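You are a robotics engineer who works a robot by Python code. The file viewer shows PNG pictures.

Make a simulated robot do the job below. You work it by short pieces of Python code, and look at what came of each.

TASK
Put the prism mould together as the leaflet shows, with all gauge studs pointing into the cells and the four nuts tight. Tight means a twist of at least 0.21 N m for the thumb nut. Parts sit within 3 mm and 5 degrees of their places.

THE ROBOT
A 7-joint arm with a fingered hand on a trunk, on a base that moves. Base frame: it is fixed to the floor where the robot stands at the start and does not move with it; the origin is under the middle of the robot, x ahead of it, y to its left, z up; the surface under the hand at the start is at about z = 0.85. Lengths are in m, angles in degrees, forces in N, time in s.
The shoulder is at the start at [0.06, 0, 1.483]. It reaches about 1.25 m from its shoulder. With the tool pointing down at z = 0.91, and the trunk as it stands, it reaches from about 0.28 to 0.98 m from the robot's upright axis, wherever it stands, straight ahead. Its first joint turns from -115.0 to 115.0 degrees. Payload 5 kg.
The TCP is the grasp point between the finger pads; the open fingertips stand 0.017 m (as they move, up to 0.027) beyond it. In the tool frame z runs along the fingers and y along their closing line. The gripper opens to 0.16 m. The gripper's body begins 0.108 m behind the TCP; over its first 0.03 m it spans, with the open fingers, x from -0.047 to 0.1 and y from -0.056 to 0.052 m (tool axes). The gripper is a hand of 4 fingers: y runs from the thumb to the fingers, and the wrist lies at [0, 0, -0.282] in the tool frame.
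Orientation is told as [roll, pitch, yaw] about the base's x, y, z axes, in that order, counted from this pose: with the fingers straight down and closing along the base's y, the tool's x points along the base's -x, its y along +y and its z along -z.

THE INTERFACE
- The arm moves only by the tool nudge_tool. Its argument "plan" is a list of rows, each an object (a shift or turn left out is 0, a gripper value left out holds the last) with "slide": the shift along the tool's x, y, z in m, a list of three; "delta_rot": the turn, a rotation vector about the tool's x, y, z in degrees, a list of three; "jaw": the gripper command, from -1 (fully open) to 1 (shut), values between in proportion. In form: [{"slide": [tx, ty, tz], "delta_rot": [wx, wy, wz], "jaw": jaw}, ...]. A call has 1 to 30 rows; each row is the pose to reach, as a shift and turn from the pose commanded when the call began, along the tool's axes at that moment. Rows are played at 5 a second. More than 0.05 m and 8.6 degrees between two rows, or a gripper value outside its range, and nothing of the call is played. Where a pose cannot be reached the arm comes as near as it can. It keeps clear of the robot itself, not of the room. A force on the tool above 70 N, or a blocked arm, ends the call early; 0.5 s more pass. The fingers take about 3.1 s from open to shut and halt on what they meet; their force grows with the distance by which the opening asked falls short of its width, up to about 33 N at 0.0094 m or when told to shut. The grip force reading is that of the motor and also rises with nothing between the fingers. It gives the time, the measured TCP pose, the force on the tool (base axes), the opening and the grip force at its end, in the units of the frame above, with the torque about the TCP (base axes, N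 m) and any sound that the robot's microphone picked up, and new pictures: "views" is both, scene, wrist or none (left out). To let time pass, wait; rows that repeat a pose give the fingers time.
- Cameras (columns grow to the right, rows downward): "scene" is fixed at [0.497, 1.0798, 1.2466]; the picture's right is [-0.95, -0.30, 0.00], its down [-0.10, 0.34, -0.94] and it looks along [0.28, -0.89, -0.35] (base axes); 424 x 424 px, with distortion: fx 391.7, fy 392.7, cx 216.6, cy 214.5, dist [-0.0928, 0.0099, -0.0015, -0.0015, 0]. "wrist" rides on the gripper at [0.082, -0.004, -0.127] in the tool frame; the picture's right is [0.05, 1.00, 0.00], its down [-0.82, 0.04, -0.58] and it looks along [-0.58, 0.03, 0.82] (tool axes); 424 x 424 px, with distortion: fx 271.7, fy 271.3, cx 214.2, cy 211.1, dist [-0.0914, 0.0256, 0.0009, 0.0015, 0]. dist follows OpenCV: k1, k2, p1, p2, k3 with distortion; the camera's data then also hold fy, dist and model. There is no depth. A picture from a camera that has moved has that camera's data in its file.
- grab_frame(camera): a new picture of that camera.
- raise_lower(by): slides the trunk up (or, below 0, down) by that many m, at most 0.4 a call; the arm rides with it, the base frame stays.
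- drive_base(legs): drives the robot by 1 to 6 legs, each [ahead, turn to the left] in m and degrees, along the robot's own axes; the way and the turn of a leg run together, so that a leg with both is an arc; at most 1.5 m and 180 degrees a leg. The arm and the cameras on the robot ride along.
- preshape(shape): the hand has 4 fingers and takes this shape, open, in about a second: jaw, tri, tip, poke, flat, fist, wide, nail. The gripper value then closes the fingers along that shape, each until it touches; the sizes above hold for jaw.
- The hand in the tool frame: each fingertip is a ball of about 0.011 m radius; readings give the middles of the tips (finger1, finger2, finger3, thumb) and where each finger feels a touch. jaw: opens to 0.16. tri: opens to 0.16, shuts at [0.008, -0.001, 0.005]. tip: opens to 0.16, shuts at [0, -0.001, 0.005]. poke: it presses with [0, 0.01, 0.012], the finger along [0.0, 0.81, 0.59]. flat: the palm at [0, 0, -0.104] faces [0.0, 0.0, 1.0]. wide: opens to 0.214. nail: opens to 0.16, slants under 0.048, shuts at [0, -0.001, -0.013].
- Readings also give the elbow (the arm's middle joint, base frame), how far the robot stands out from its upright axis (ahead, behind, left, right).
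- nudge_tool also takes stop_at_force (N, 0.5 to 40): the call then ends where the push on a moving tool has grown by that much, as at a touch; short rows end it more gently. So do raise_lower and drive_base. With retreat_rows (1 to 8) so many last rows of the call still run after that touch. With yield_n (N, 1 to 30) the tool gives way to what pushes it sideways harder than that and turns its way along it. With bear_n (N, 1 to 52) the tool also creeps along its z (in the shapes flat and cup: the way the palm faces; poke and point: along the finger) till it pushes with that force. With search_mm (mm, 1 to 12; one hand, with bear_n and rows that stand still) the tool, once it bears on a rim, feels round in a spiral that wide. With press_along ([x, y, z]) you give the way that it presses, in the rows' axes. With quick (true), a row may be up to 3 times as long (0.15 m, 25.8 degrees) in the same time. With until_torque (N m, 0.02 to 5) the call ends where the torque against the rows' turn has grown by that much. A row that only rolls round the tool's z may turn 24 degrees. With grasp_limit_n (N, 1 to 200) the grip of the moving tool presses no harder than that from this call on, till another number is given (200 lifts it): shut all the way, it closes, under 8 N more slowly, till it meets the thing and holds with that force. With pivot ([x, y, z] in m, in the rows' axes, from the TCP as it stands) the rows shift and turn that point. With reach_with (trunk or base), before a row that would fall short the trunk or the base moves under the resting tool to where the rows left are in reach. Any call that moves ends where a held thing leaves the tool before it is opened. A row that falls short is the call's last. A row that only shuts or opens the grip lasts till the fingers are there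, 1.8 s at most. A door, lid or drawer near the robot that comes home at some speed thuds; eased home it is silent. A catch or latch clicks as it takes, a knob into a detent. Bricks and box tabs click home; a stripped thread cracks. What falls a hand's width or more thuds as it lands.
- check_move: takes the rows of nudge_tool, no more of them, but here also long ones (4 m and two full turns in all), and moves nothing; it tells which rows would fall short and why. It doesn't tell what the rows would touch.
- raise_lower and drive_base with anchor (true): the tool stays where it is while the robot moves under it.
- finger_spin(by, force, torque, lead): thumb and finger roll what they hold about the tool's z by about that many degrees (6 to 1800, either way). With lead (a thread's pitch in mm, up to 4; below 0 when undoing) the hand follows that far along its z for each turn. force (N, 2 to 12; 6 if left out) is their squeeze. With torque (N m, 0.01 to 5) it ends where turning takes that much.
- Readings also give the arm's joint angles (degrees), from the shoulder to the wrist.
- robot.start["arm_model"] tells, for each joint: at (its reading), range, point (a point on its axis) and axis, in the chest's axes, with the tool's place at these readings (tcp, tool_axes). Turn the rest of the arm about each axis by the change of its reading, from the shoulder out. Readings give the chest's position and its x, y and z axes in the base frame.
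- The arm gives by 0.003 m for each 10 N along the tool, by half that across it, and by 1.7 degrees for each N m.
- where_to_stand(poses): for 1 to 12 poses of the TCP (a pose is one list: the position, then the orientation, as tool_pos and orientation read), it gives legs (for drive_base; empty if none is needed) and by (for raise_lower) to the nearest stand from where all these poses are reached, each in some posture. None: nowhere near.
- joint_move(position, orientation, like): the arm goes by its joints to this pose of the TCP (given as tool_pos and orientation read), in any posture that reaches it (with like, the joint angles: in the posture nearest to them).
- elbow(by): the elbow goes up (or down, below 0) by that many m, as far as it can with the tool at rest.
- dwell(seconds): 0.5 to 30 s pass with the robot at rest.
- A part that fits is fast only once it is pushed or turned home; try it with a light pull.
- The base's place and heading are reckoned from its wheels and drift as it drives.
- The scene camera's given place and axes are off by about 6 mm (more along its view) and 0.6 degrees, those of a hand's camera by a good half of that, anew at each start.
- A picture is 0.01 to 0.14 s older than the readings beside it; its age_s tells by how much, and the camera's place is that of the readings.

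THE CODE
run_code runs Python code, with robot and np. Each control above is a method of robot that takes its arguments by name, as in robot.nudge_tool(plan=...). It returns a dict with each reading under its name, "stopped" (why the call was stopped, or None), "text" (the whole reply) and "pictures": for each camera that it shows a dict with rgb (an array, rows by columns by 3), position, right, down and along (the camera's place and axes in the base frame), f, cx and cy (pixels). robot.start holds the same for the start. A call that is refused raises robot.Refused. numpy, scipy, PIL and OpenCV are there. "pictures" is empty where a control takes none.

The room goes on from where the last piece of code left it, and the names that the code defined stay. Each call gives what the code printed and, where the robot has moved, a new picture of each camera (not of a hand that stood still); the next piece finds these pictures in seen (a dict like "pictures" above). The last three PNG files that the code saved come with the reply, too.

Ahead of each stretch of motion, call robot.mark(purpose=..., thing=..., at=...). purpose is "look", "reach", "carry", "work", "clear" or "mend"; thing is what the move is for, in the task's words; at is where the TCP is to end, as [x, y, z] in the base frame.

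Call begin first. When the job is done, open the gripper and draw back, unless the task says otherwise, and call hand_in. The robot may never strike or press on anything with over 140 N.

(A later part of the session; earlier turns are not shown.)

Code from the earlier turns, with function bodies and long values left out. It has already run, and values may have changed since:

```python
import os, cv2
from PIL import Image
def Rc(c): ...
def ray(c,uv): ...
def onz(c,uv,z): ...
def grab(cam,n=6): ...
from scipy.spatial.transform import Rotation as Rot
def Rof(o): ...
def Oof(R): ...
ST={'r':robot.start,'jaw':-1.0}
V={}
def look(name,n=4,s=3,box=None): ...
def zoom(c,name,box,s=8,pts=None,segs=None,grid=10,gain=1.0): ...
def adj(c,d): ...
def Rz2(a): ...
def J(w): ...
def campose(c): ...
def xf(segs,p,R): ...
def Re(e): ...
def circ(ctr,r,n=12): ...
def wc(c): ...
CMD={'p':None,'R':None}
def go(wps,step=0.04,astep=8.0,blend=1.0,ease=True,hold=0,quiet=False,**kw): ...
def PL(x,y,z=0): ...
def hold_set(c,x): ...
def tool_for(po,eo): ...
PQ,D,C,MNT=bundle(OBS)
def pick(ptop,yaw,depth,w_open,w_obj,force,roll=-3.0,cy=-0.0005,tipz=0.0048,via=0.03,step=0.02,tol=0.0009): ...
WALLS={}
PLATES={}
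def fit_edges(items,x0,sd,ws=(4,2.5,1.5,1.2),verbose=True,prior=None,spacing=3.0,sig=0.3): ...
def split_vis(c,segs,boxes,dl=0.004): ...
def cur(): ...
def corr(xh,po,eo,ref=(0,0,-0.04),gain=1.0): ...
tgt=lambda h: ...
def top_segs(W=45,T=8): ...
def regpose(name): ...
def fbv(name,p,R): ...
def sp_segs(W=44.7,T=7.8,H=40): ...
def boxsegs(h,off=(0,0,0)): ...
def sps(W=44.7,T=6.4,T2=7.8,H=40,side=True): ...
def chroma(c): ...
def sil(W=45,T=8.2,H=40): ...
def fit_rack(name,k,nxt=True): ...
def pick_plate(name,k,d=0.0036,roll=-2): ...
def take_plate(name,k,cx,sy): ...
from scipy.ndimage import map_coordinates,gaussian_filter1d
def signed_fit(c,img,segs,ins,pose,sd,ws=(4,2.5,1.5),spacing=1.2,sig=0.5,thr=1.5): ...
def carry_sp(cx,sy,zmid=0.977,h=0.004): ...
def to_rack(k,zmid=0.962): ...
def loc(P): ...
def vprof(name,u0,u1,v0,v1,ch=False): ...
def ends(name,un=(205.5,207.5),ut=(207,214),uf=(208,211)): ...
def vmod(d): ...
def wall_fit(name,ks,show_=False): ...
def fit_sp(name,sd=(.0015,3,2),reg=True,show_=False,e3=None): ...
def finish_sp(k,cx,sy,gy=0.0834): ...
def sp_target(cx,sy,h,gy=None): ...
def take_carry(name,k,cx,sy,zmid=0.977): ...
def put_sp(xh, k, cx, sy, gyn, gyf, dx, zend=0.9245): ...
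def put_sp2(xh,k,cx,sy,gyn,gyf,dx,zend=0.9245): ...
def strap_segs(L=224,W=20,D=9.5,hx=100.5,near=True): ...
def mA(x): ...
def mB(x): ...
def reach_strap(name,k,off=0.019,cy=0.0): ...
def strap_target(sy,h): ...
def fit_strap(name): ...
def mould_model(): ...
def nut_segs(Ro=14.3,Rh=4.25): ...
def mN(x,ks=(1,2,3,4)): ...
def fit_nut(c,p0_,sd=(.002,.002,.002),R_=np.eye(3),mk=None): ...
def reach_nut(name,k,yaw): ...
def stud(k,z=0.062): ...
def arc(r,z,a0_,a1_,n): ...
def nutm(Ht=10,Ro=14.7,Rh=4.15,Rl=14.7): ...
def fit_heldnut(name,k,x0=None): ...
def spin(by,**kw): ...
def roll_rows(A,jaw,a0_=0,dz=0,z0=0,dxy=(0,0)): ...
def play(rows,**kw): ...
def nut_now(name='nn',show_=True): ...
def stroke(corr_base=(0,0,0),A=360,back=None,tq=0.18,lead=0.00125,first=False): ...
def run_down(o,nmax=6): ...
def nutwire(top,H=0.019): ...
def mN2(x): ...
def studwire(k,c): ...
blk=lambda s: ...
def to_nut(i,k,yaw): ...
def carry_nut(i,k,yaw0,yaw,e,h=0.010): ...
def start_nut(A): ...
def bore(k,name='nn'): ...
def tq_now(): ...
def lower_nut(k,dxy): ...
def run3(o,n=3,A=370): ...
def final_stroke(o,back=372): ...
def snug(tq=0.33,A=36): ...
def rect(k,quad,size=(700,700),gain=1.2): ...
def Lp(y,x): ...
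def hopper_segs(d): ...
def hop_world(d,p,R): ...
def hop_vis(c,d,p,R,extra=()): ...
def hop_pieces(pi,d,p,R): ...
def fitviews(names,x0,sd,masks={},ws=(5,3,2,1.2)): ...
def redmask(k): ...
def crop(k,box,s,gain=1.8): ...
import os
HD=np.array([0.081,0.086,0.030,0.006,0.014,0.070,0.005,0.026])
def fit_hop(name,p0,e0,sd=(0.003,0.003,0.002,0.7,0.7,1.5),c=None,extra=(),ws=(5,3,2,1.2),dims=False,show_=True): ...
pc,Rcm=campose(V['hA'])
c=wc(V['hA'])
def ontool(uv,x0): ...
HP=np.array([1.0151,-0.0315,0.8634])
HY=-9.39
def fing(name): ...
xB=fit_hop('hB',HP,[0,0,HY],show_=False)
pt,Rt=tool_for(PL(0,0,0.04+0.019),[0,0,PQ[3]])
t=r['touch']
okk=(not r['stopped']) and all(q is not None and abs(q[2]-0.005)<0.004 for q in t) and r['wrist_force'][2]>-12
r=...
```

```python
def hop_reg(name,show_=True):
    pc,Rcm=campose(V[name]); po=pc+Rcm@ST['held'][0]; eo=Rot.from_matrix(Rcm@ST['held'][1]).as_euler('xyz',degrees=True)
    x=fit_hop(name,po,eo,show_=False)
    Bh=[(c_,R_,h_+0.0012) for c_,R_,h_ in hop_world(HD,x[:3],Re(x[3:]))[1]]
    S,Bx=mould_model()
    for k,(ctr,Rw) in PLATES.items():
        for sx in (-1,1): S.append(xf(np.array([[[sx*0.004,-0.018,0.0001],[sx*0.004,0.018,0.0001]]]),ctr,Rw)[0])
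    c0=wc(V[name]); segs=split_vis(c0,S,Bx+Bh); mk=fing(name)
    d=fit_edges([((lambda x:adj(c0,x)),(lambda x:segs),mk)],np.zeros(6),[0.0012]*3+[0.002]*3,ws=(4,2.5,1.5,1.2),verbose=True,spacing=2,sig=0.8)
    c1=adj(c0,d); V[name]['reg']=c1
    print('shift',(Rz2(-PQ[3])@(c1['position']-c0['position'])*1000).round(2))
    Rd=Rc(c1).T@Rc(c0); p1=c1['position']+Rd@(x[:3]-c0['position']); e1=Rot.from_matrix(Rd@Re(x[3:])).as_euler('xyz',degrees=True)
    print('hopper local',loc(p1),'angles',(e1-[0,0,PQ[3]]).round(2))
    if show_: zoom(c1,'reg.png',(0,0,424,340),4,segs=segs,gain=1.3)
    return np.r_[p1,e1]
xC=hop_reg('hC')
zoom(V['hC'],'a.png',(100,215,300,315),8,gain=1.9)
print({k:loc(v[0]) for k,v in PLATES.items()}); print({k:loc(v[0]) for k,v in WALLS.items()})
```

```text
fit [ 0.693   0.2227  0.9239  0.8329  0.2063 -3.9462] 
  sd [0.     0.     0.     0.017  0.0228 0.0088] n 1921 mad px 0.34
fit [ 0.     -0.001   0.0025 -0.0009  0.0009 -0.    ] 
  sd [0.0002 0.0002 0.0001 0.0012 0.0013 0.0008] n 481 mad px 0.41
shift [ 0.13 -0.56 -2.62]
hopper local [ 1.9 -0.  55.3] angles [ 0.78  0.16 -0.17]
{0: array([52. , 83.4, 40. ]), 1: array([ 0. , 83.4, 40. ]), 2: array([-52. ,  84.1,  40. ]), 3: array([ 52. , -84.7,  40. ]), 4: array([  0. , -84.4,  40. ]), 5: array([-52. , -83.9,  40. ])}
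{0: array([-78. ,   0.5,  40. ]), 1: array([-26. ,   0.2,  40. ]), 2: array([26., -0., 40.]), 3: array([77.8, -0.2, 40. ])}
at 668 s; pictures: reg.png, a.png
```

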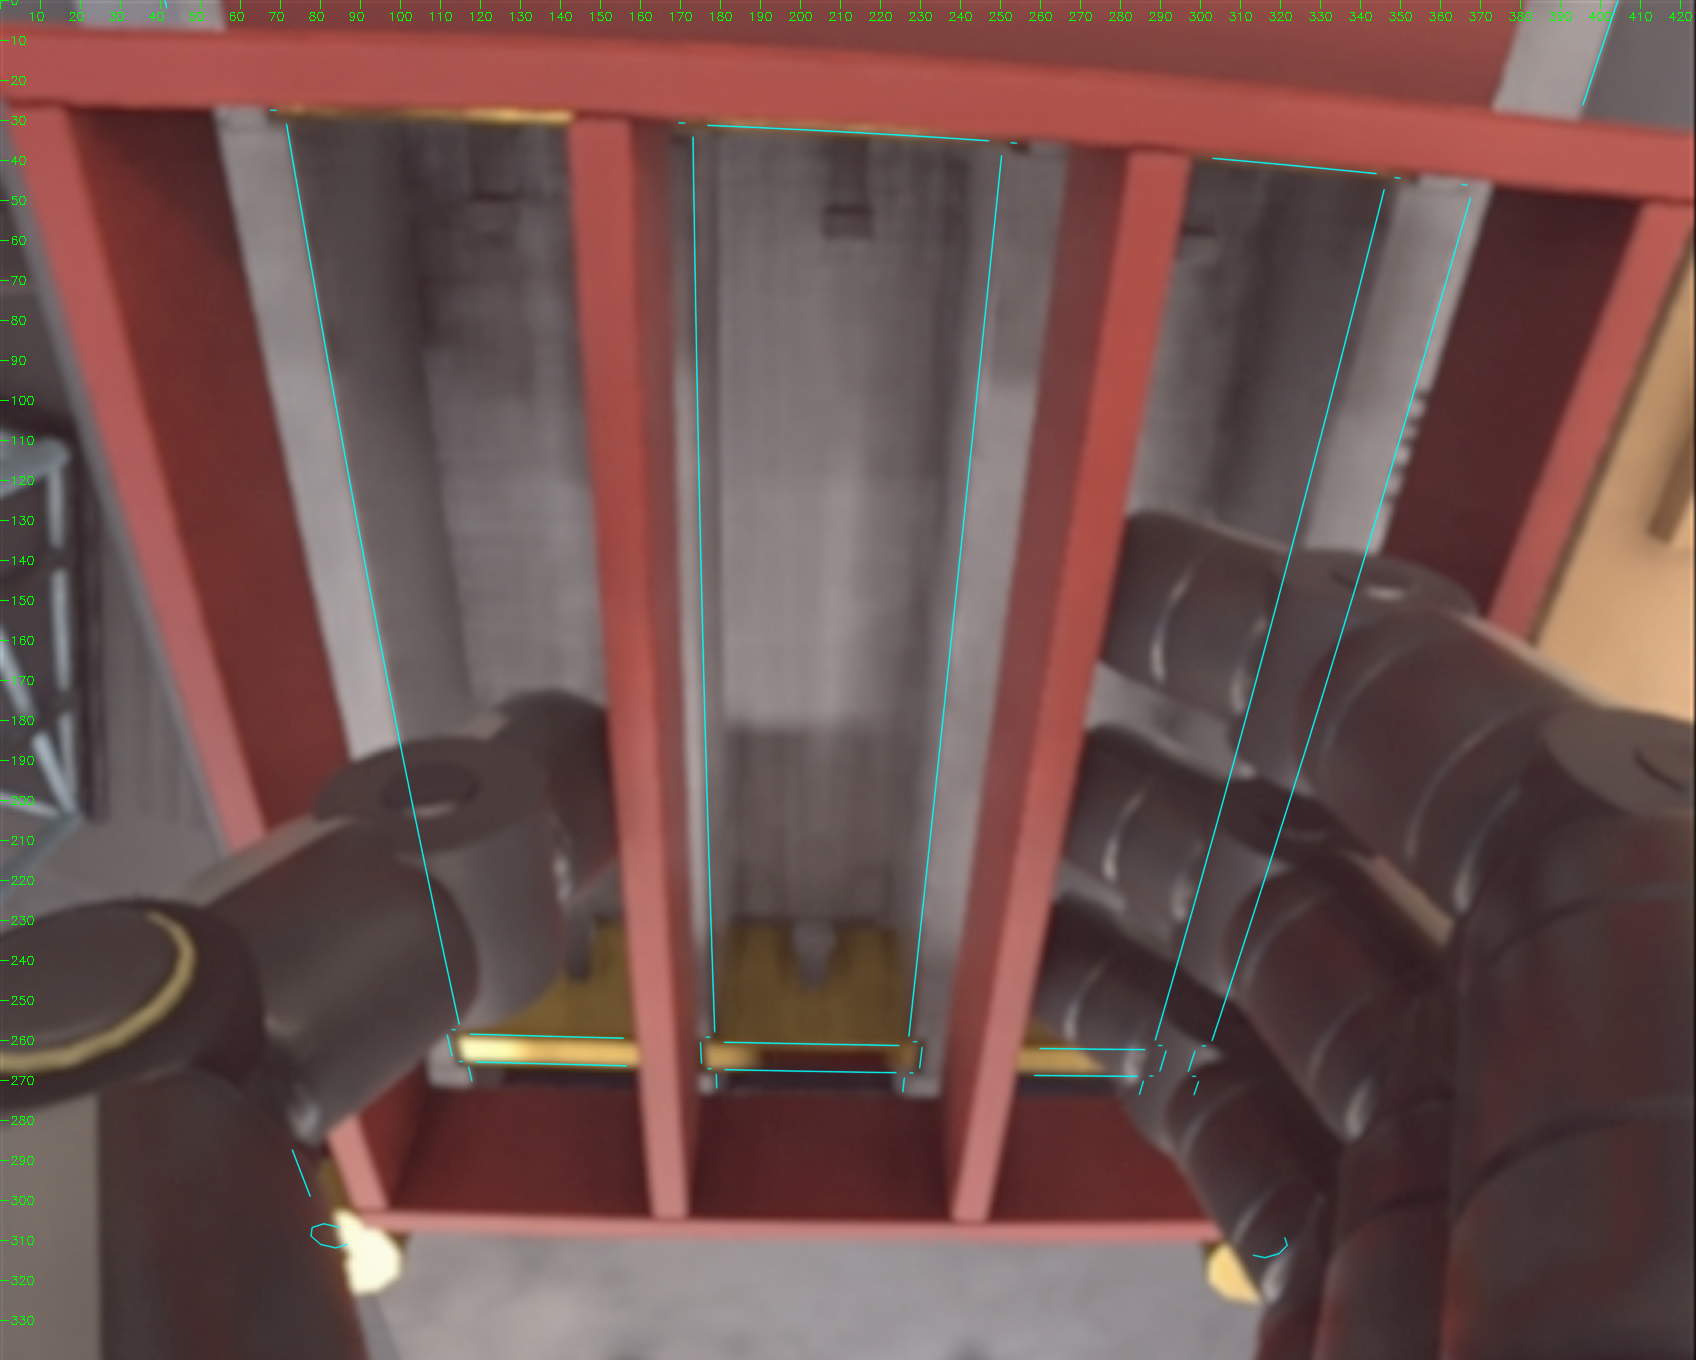

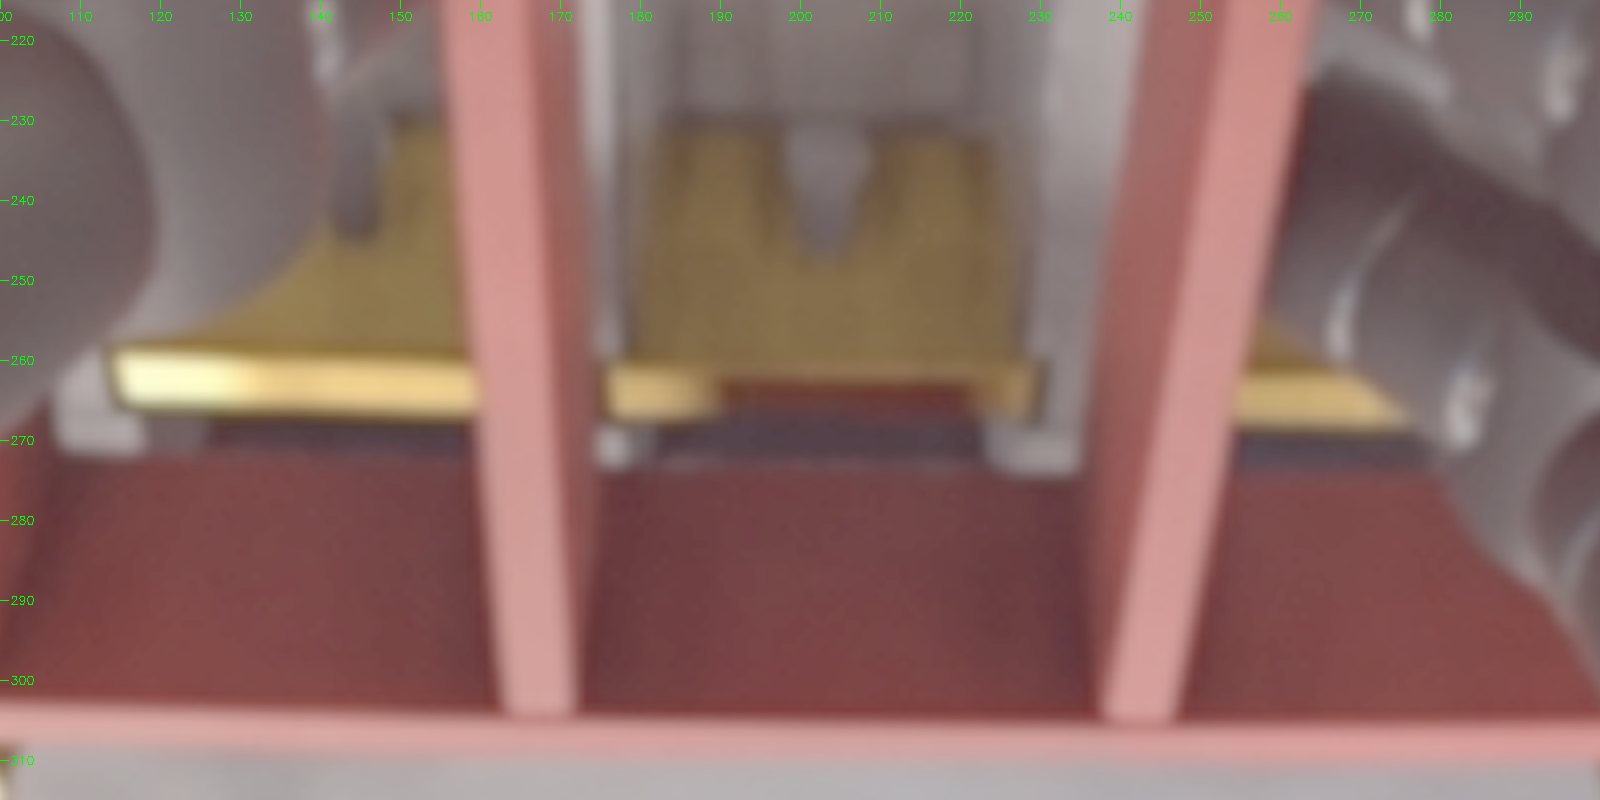

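```python
t=corr(xC,PL(0,-0.0002,0.0525),[0,0,PQ[3]],ref=(0,0,0))
r=go([dict(p=t['p'],o=t['o'],n=2),dict(d=[0,0,-0.008],step=0.004),dict(d=[0,0,-0.008],step=0.002)],stop_at_force=3.5,ease=False)
look('hD',s=2); xD=hop_reg('hD')
```

```text
correction mm [-1.9 -0.2 -2.8] deg [-0.79 -0.11  0.17]
clock:670.2 | stopped:stopped in row 9: the force on the tool changed by as much as was asked; the commanded pose now lies on the row's line, as far along as the tool got | tool_pos:[0.6917, 0.2232, 0.9283] | orientation:[1.4, -0.4, -93.8] | wrist_force:[-0.2, -0.9, -1.9] | moment:[0.04, 0.04, 0.01] | opening:0.0533 | gripper_force:20.0
    touch [[0.03, 0.0299, 0.0058], [-0.0001, 0.0281, 0.006], [-0.0305, 0.0286, 0.006], [0.0, -0.03, 0.0035]]
    stopped in row 9 the force on the tool changed by as much as was asked; the commanded pose now lies on the row's line, as far along as the tool got
fit [ 0.6924  0.2219  0.9079  0.1539 -0.04   -3.972 ] 
  sd [0.     0.     0.     0.0171 0.0236 0.0088] n 1946 mad px 0.34
fit [-0.0008  0.0001  0.0027  0.0015  0.0019 -0.0015] 
  sd [0.0002 0.0003 0.0002 0.0011 0.0012 0.0007] n 492 mad px 0.2
shift [-0.68 -1.68 -2.15]
hopper local [ 0.8 -1.6 39.6] angles [ 0.24 -0.08 -0.09]
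at 670 s; pictures: scene, wrist, hD.png, reg.png
```

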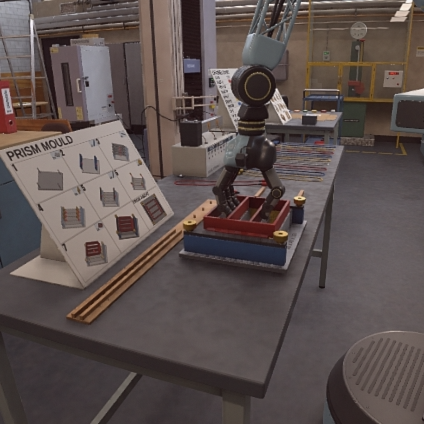

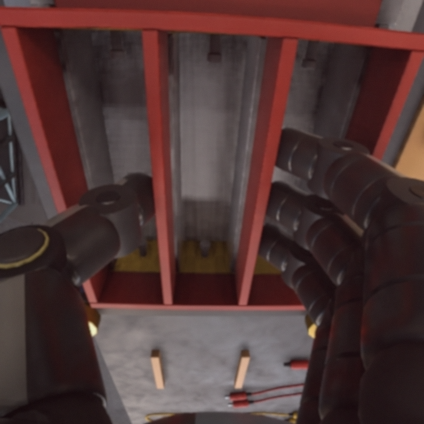

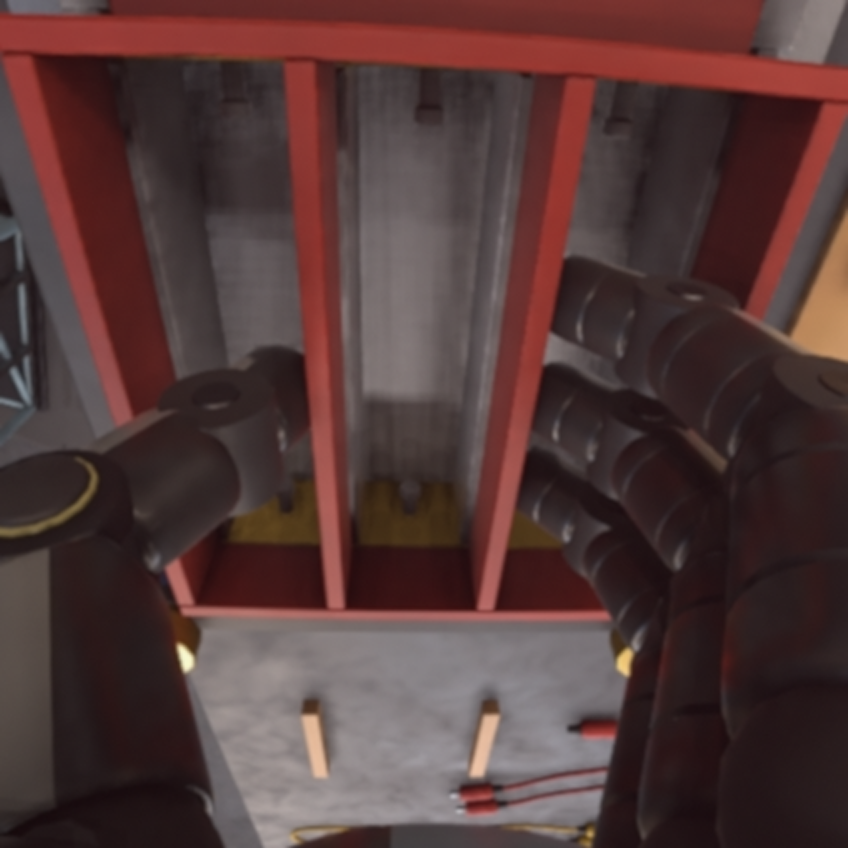

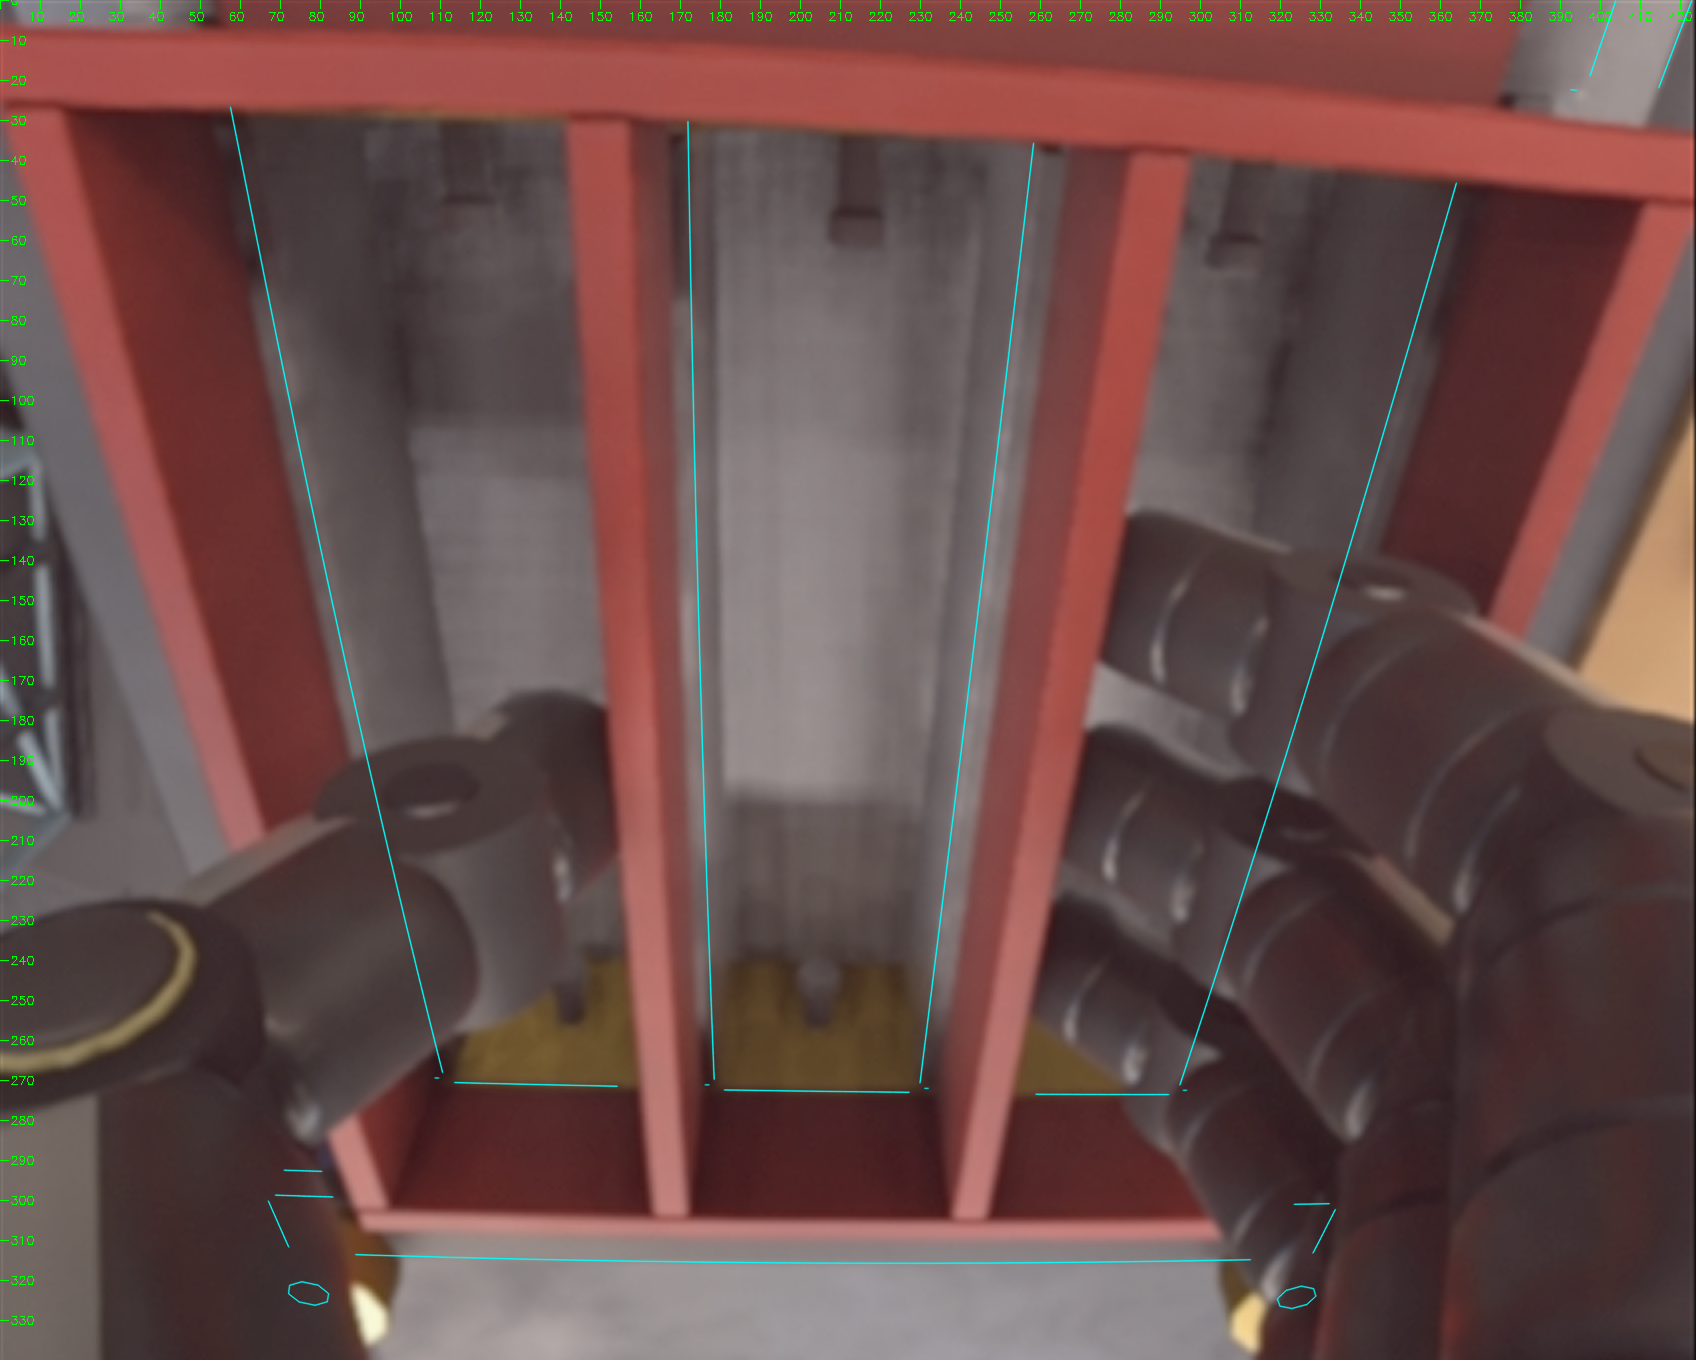

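```python
cC=V['hC']['reg']; cD=V['hD']['reg']
A_=[crop('hC',(185,20,245,80),10,1.5),crop('hD',(185,20,245,80),10,1.5)]
B_=[crop('hC',(175,220,235,280),10,1.8),crop('hD',(175,220,235,280),10,1.8)]
os.remove('t.png'); Image.fromarray(np.vstack([np.hstack(A_),np.hstack(B_)])).save('a.png')
def prof(name,u,v0,v1,ch,sgn):
    im=np.array(V[name]['rgb']).astype(float); f=ch(im)[v0:v1,u-3:u+4].mean(1); g=sgn*gaussian_filter1d(f,0.8,order=1); k=np.argmax(g[1:-1])+1
    return v0+k+0.5*(g[k-1]-g[k+1])/(g[k-1]-2*g[k]+g[k+1])
yel=lambda im:im[...,1]-im[...,2]; gry=lambda im:im.mean(2)
for nm,c,(u1,u2,u3),(a0,a1),(b0,b1) in (('hC',cC,(190,216,212),(222,238),(55,66)),('hD',cD,(191,218,214),(232,248),(57,68))):
    for u in (u1,u2):
        v=prof(nm,u,a0,a1,yel,1); print(nm,'far plate foot',round(v,2),loc(onz(c,(u,v),PL(0,0,0)[2])))
    v=prof(nm,u3,b0,b1,gry,1); print(nm,'near stud end',round(v,2),loc(onz(c,(u3,v),PL(0,0,0.024)[2])))
```

```text
hC far plate foot 231.64 [-12.3 -82.    0. ]
hC far plate foot 232.32 [ 12.3 -82.1   0. ]
hC near stud end 59.53 [ 1.  65.7 24. ]
hD far plate foot 240.36 [-11.6 -82.5   0. ]
hD far plate foot 241.01 [ 12.7 -82.7   0. ]
hD near stud end 62.14 [ 0.6 63.9 24. ]
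at 670 s; pictures: a.png
```

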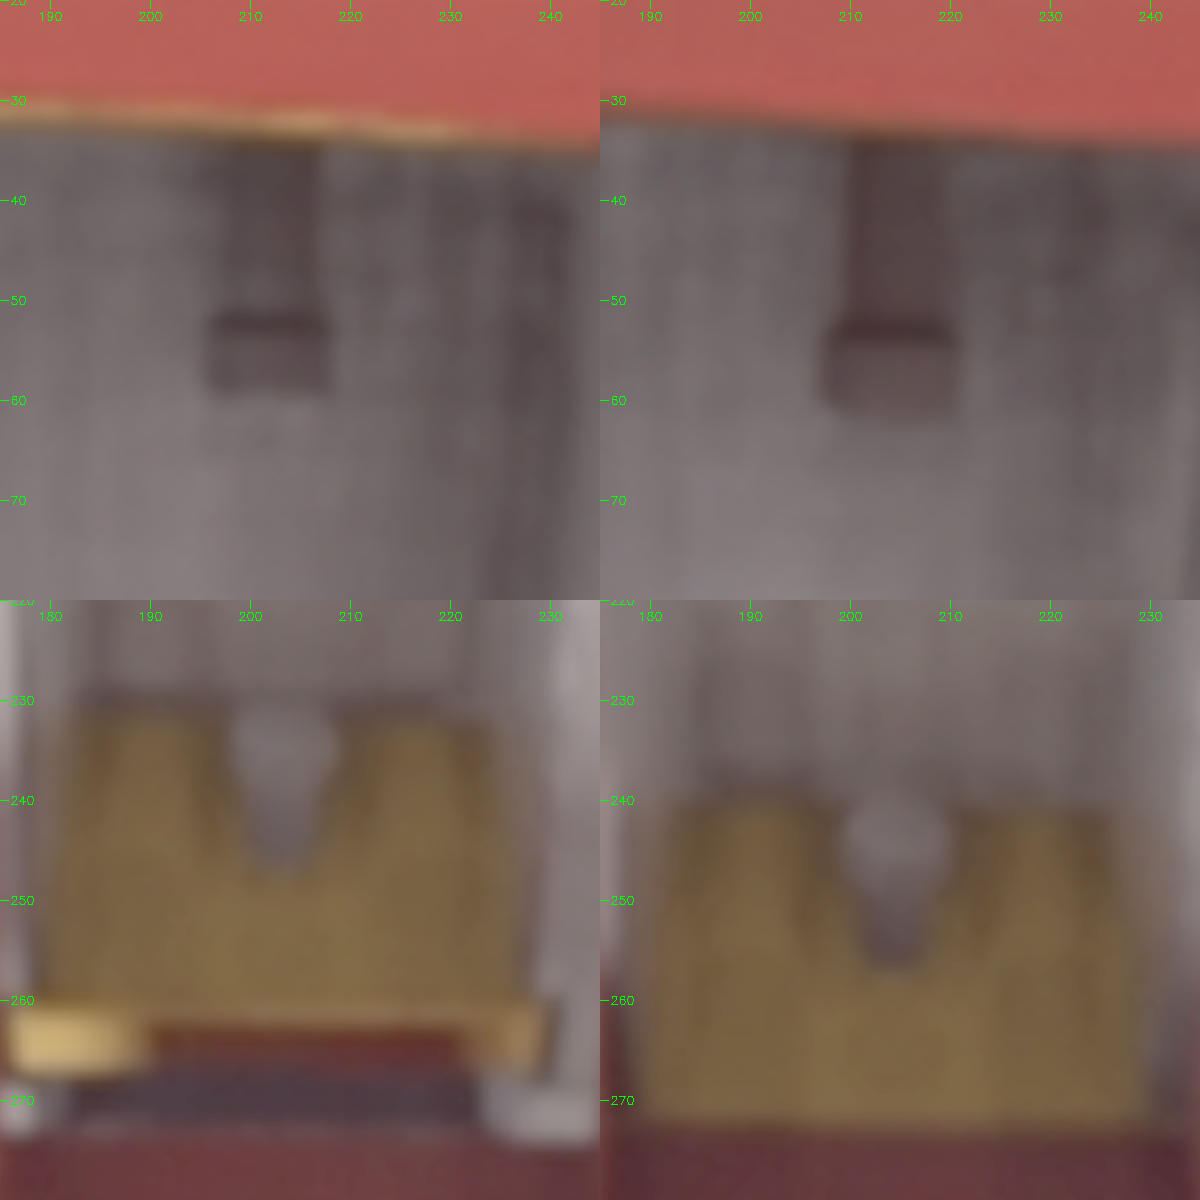

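```python
p0=CMD['p'].copy()
robot.mark(purpose='clear',thing='hopper',at=(p0+[0,0.03,0.17]).tolist())
r=go([dict(d=[0,0,-0.0005],jaw=J(0.071),n=2),dict(jaw=J(0.072),n=1)],ease=False,blend=0.01)
if all(q is None for q in r['touch']) if r.get('touch') else True:
    r=go([dict(d=[0,0,0.04],step=0.018,jaw=J(0.072)),dict(d=[0,0.03,0.13],step=0.035,jaw=-1.0,o=Rof([0,0,PQ[3]-90]))],blend=1.5,hold=3)
look('hE',s=2)
```

```text
clock:672.0 | stopped:None | tool_pos:[0.6918, 0.2235, 0.9281] | orientation:[1.4, -0.4, -93.8] | wrist_force:[-0.4, 0.6, -0.2] | moment:[-0.02, -0.01, 0.0] | opening:0.0713 | gripper_force:0.1
clock:674.7 | stopped:None | tool_pos:[0.6916, 0.2525, 1.097] | orientation:[0.5, -0.1, -93.7] | wrist_force:[0.3, 0.4, 0.7] | moment:[0.0, 0.0, -0.03] | opening:0.1461 | gripper_force:0.0
    mean force [-0.09, -0.06, 0.19]
at 675 s; pictures: scene, wrist, hE.png
```

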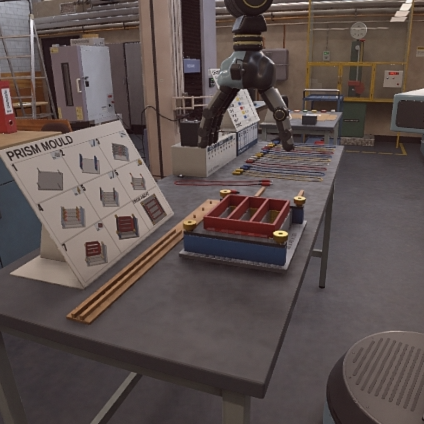

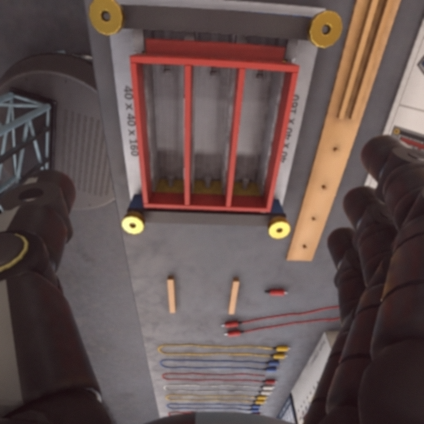

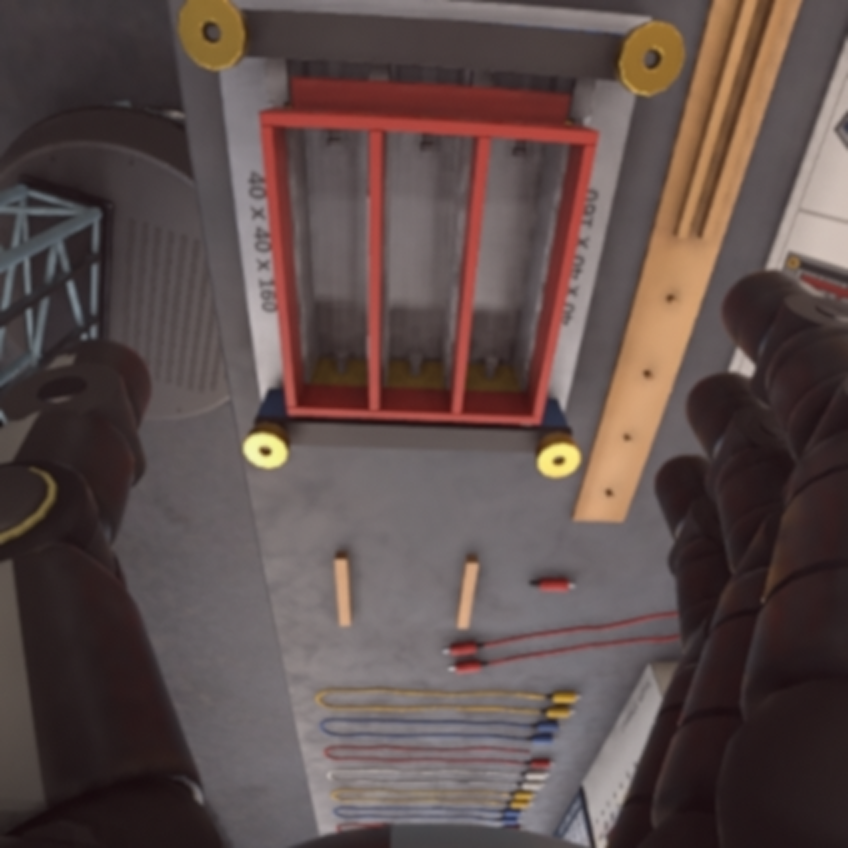

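```python
def fing(name):
    m=np.zeros((424,424),np.uint8)
    cv2.fillPoly(m,[np.array([(0,170),(80,165),(80,260),(110,424),(0,424)],np.int32)],1)
    cv2.fillPoly(m,[np.array([(424,130),(358,130),(322,230),(300,424),(424,424)],np.int32)],1)
    return m.astype(bool)
c0=wc(V['hE']); S,Bx=mould_model()
Bh=[(c_,R_,h_+0.0025) for c_,R_,h_ in hop_world(HD,PL(0,0,0.04),Re([0,0,PQ[3]]))[1]]
Bn=[(stud(k,0.057),Rz2(PQ[3]),np.array([0.0155,0.0155,0.0098])) for k in ('FM','NM','FP','NP')]
segs=list(split_vis(c0,S,Bx+Bh+Bn))
for k in ('FM','NM','FP','NP'): segs+=list(circ(stud(k,0.0675),0.0146,16))+list(circ(stud(k,0.0675),0.0045,8))
segs=np.array(segs)
d=fit_edges([((lambda x:adj(c0,x)),(lambda x:segs),fing('hE'))],np.zeros(6),[0.0015]*3+[0.002]*3,ws=(3,2,1.2),spacing=2,sig=0.8)
c1=adj(c0,d)
x=fit_hop('hE',PL(0,0,0.04),[0,0,PQ[3]],c=c1,show_=False,ws=(3,2,1.2))
print('hopper local',loc(x[:3]),(x[3:]-[0,0,PQ[3]]).round(2))
pi=hop_vis(c1,HD,PL(0,0,0.04),Re([0,0,PQ[3]]))
zoom(c1,'a.png',(80,0,350,250),5,segs=np.concatenate([segs,hop_pieces(pi,HD,PL(0,0,0.04),Re([0,0,PQ[3]]))]),gain=1.3)
zoom(c1,'b.png',(80,0,350,250),5,gain=1.4)
sc=dict(C['S']); sc['rgb']=grab('scene',12)['rgb']; zoom(sc,'c.png',(165,175,320,280),9,gain=1.3)
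```

```text
fit [-0.0003 -0.0002 -0.0004 -0.0021  0.0002 -0.0017] 
  sd [0.0004 0.0004 0.0001 0.0011 0.0009 0.0008] n 950 mad px 0.19
fit [ 0.6912  0.2227  0.9082 -0.053  -0.043  -3.912 ] 
  sd [0.     0.     0.0001 0.0602 0.0736 0.0224] n 1278 mad px 0.16
hopper local [-0.2  0.5 42.1] [-0.05 -0.04 -0.17]
at 675 s; pictures: a.png, b.png, c.png
```

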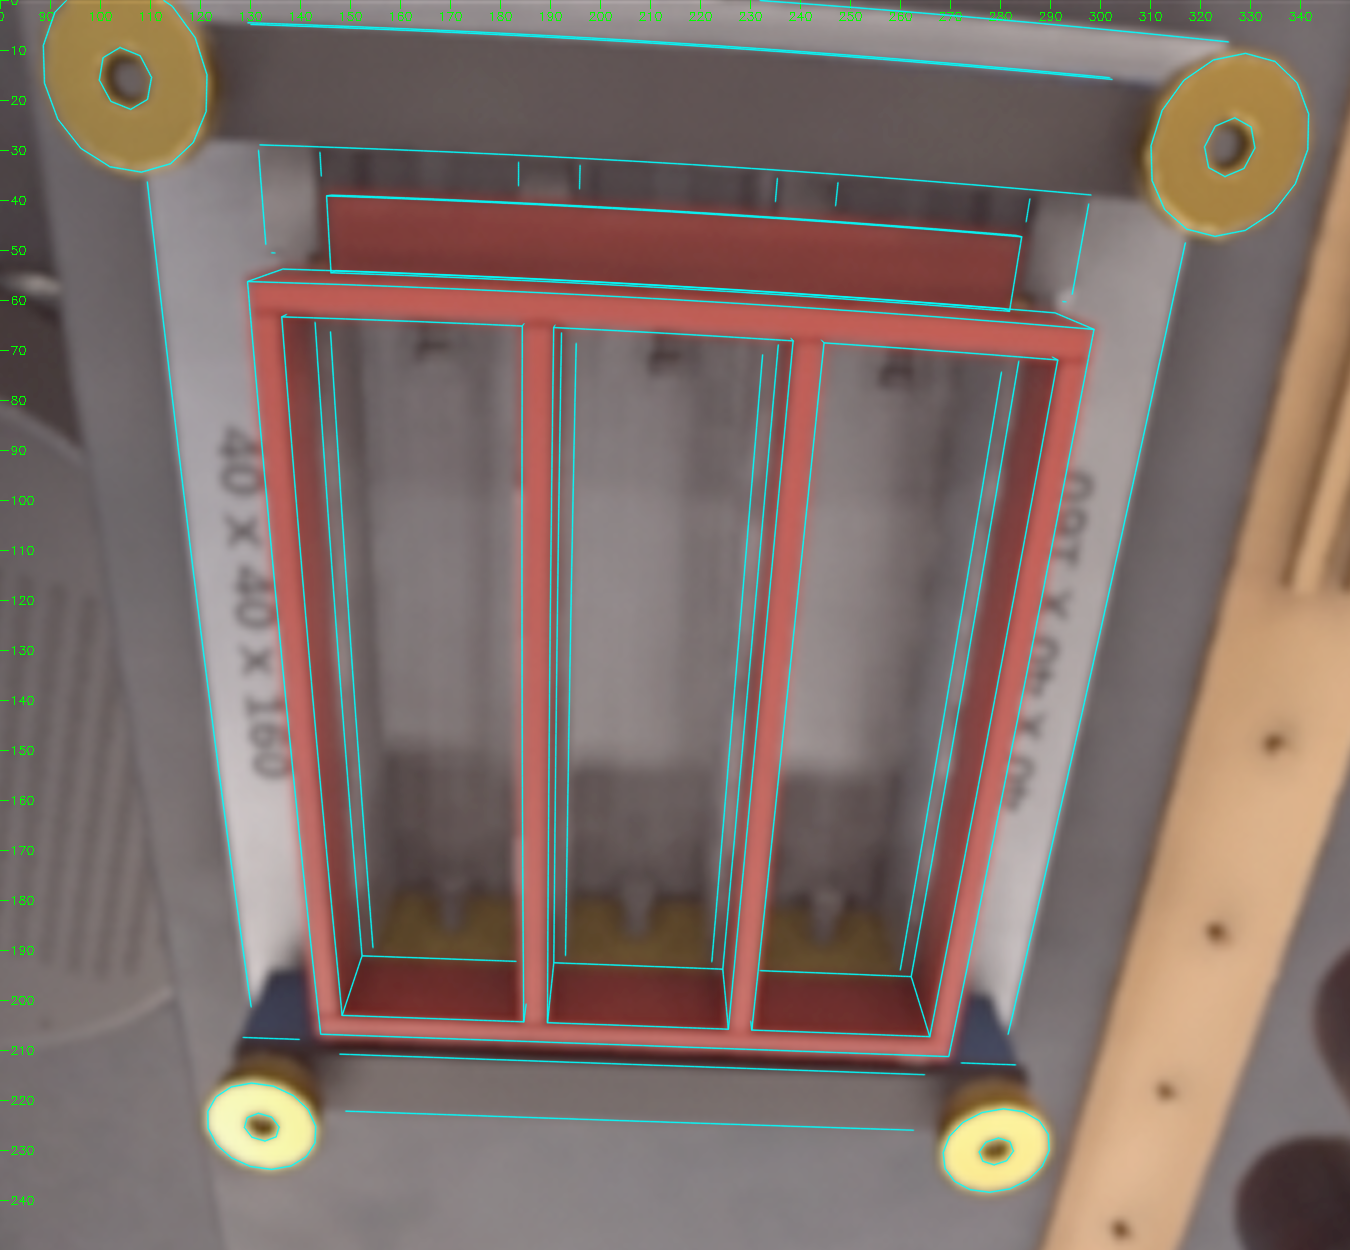

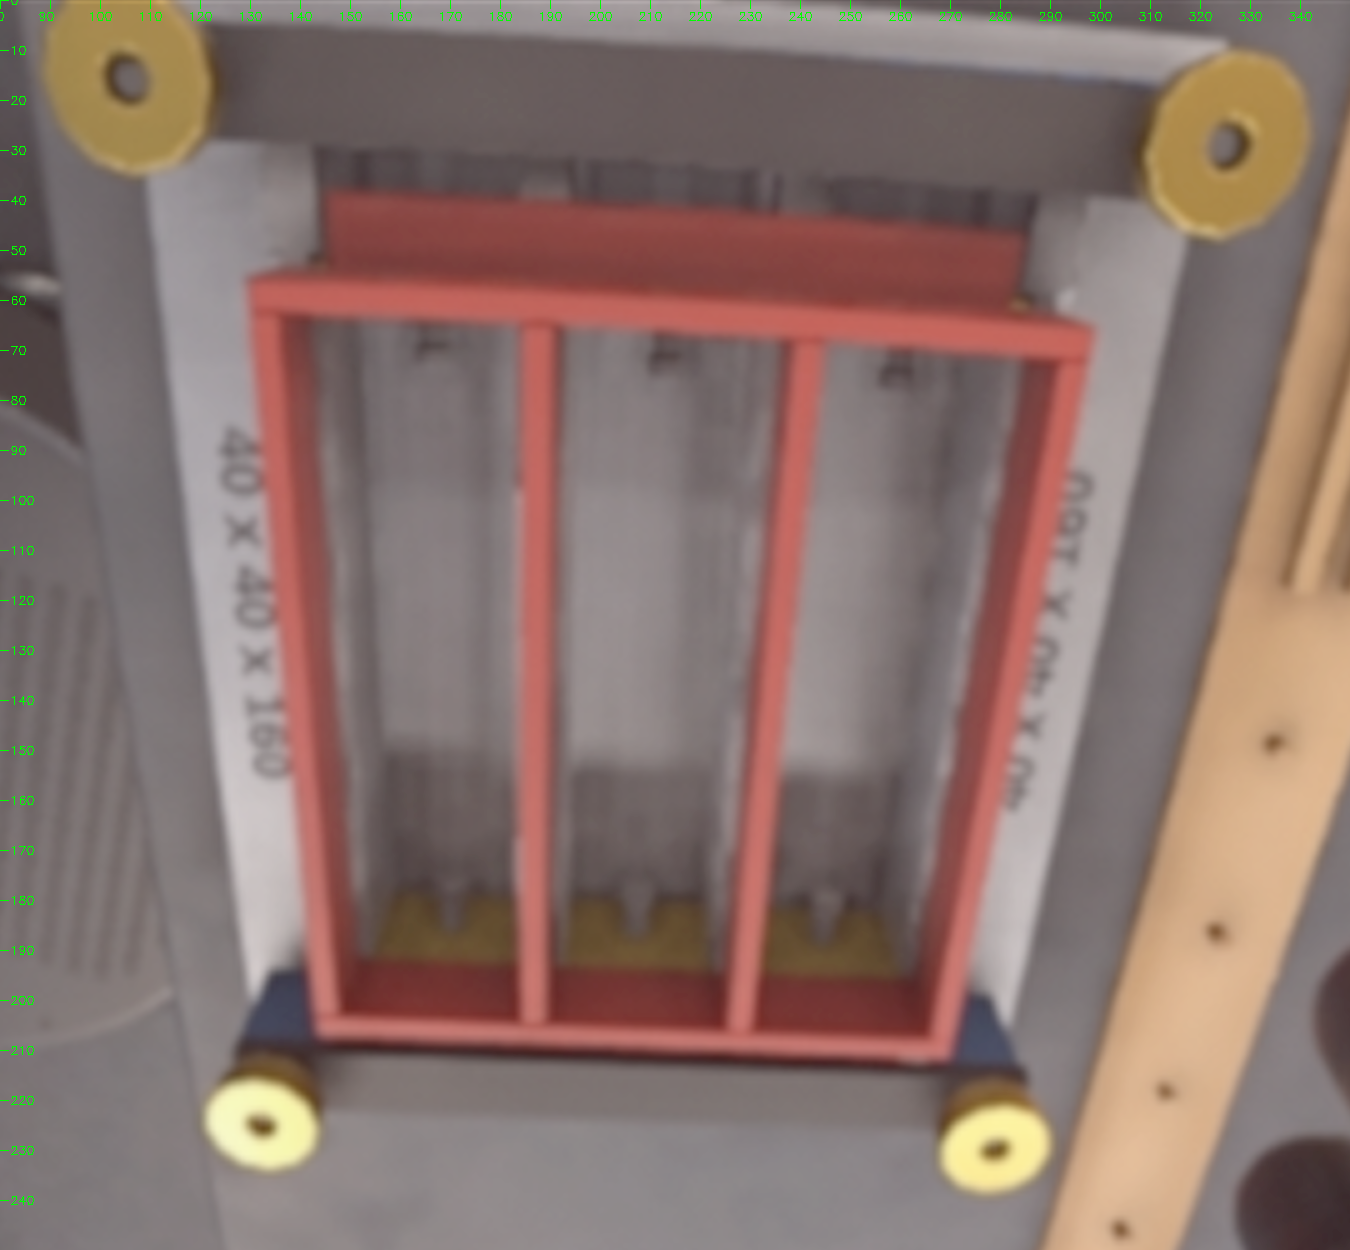

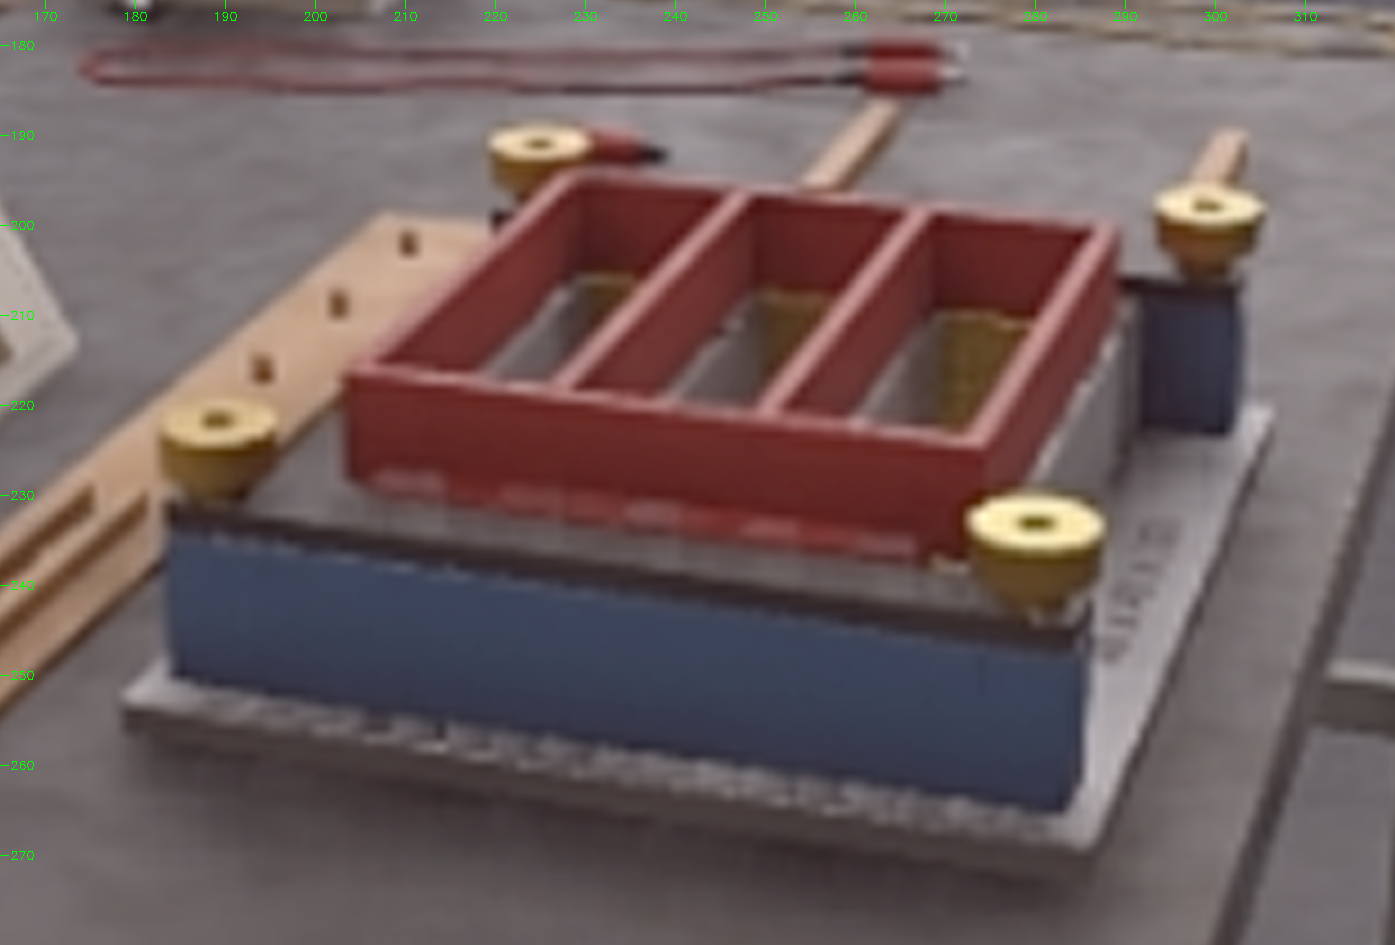

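Request:
hand_in()

```text
Handed in.
```

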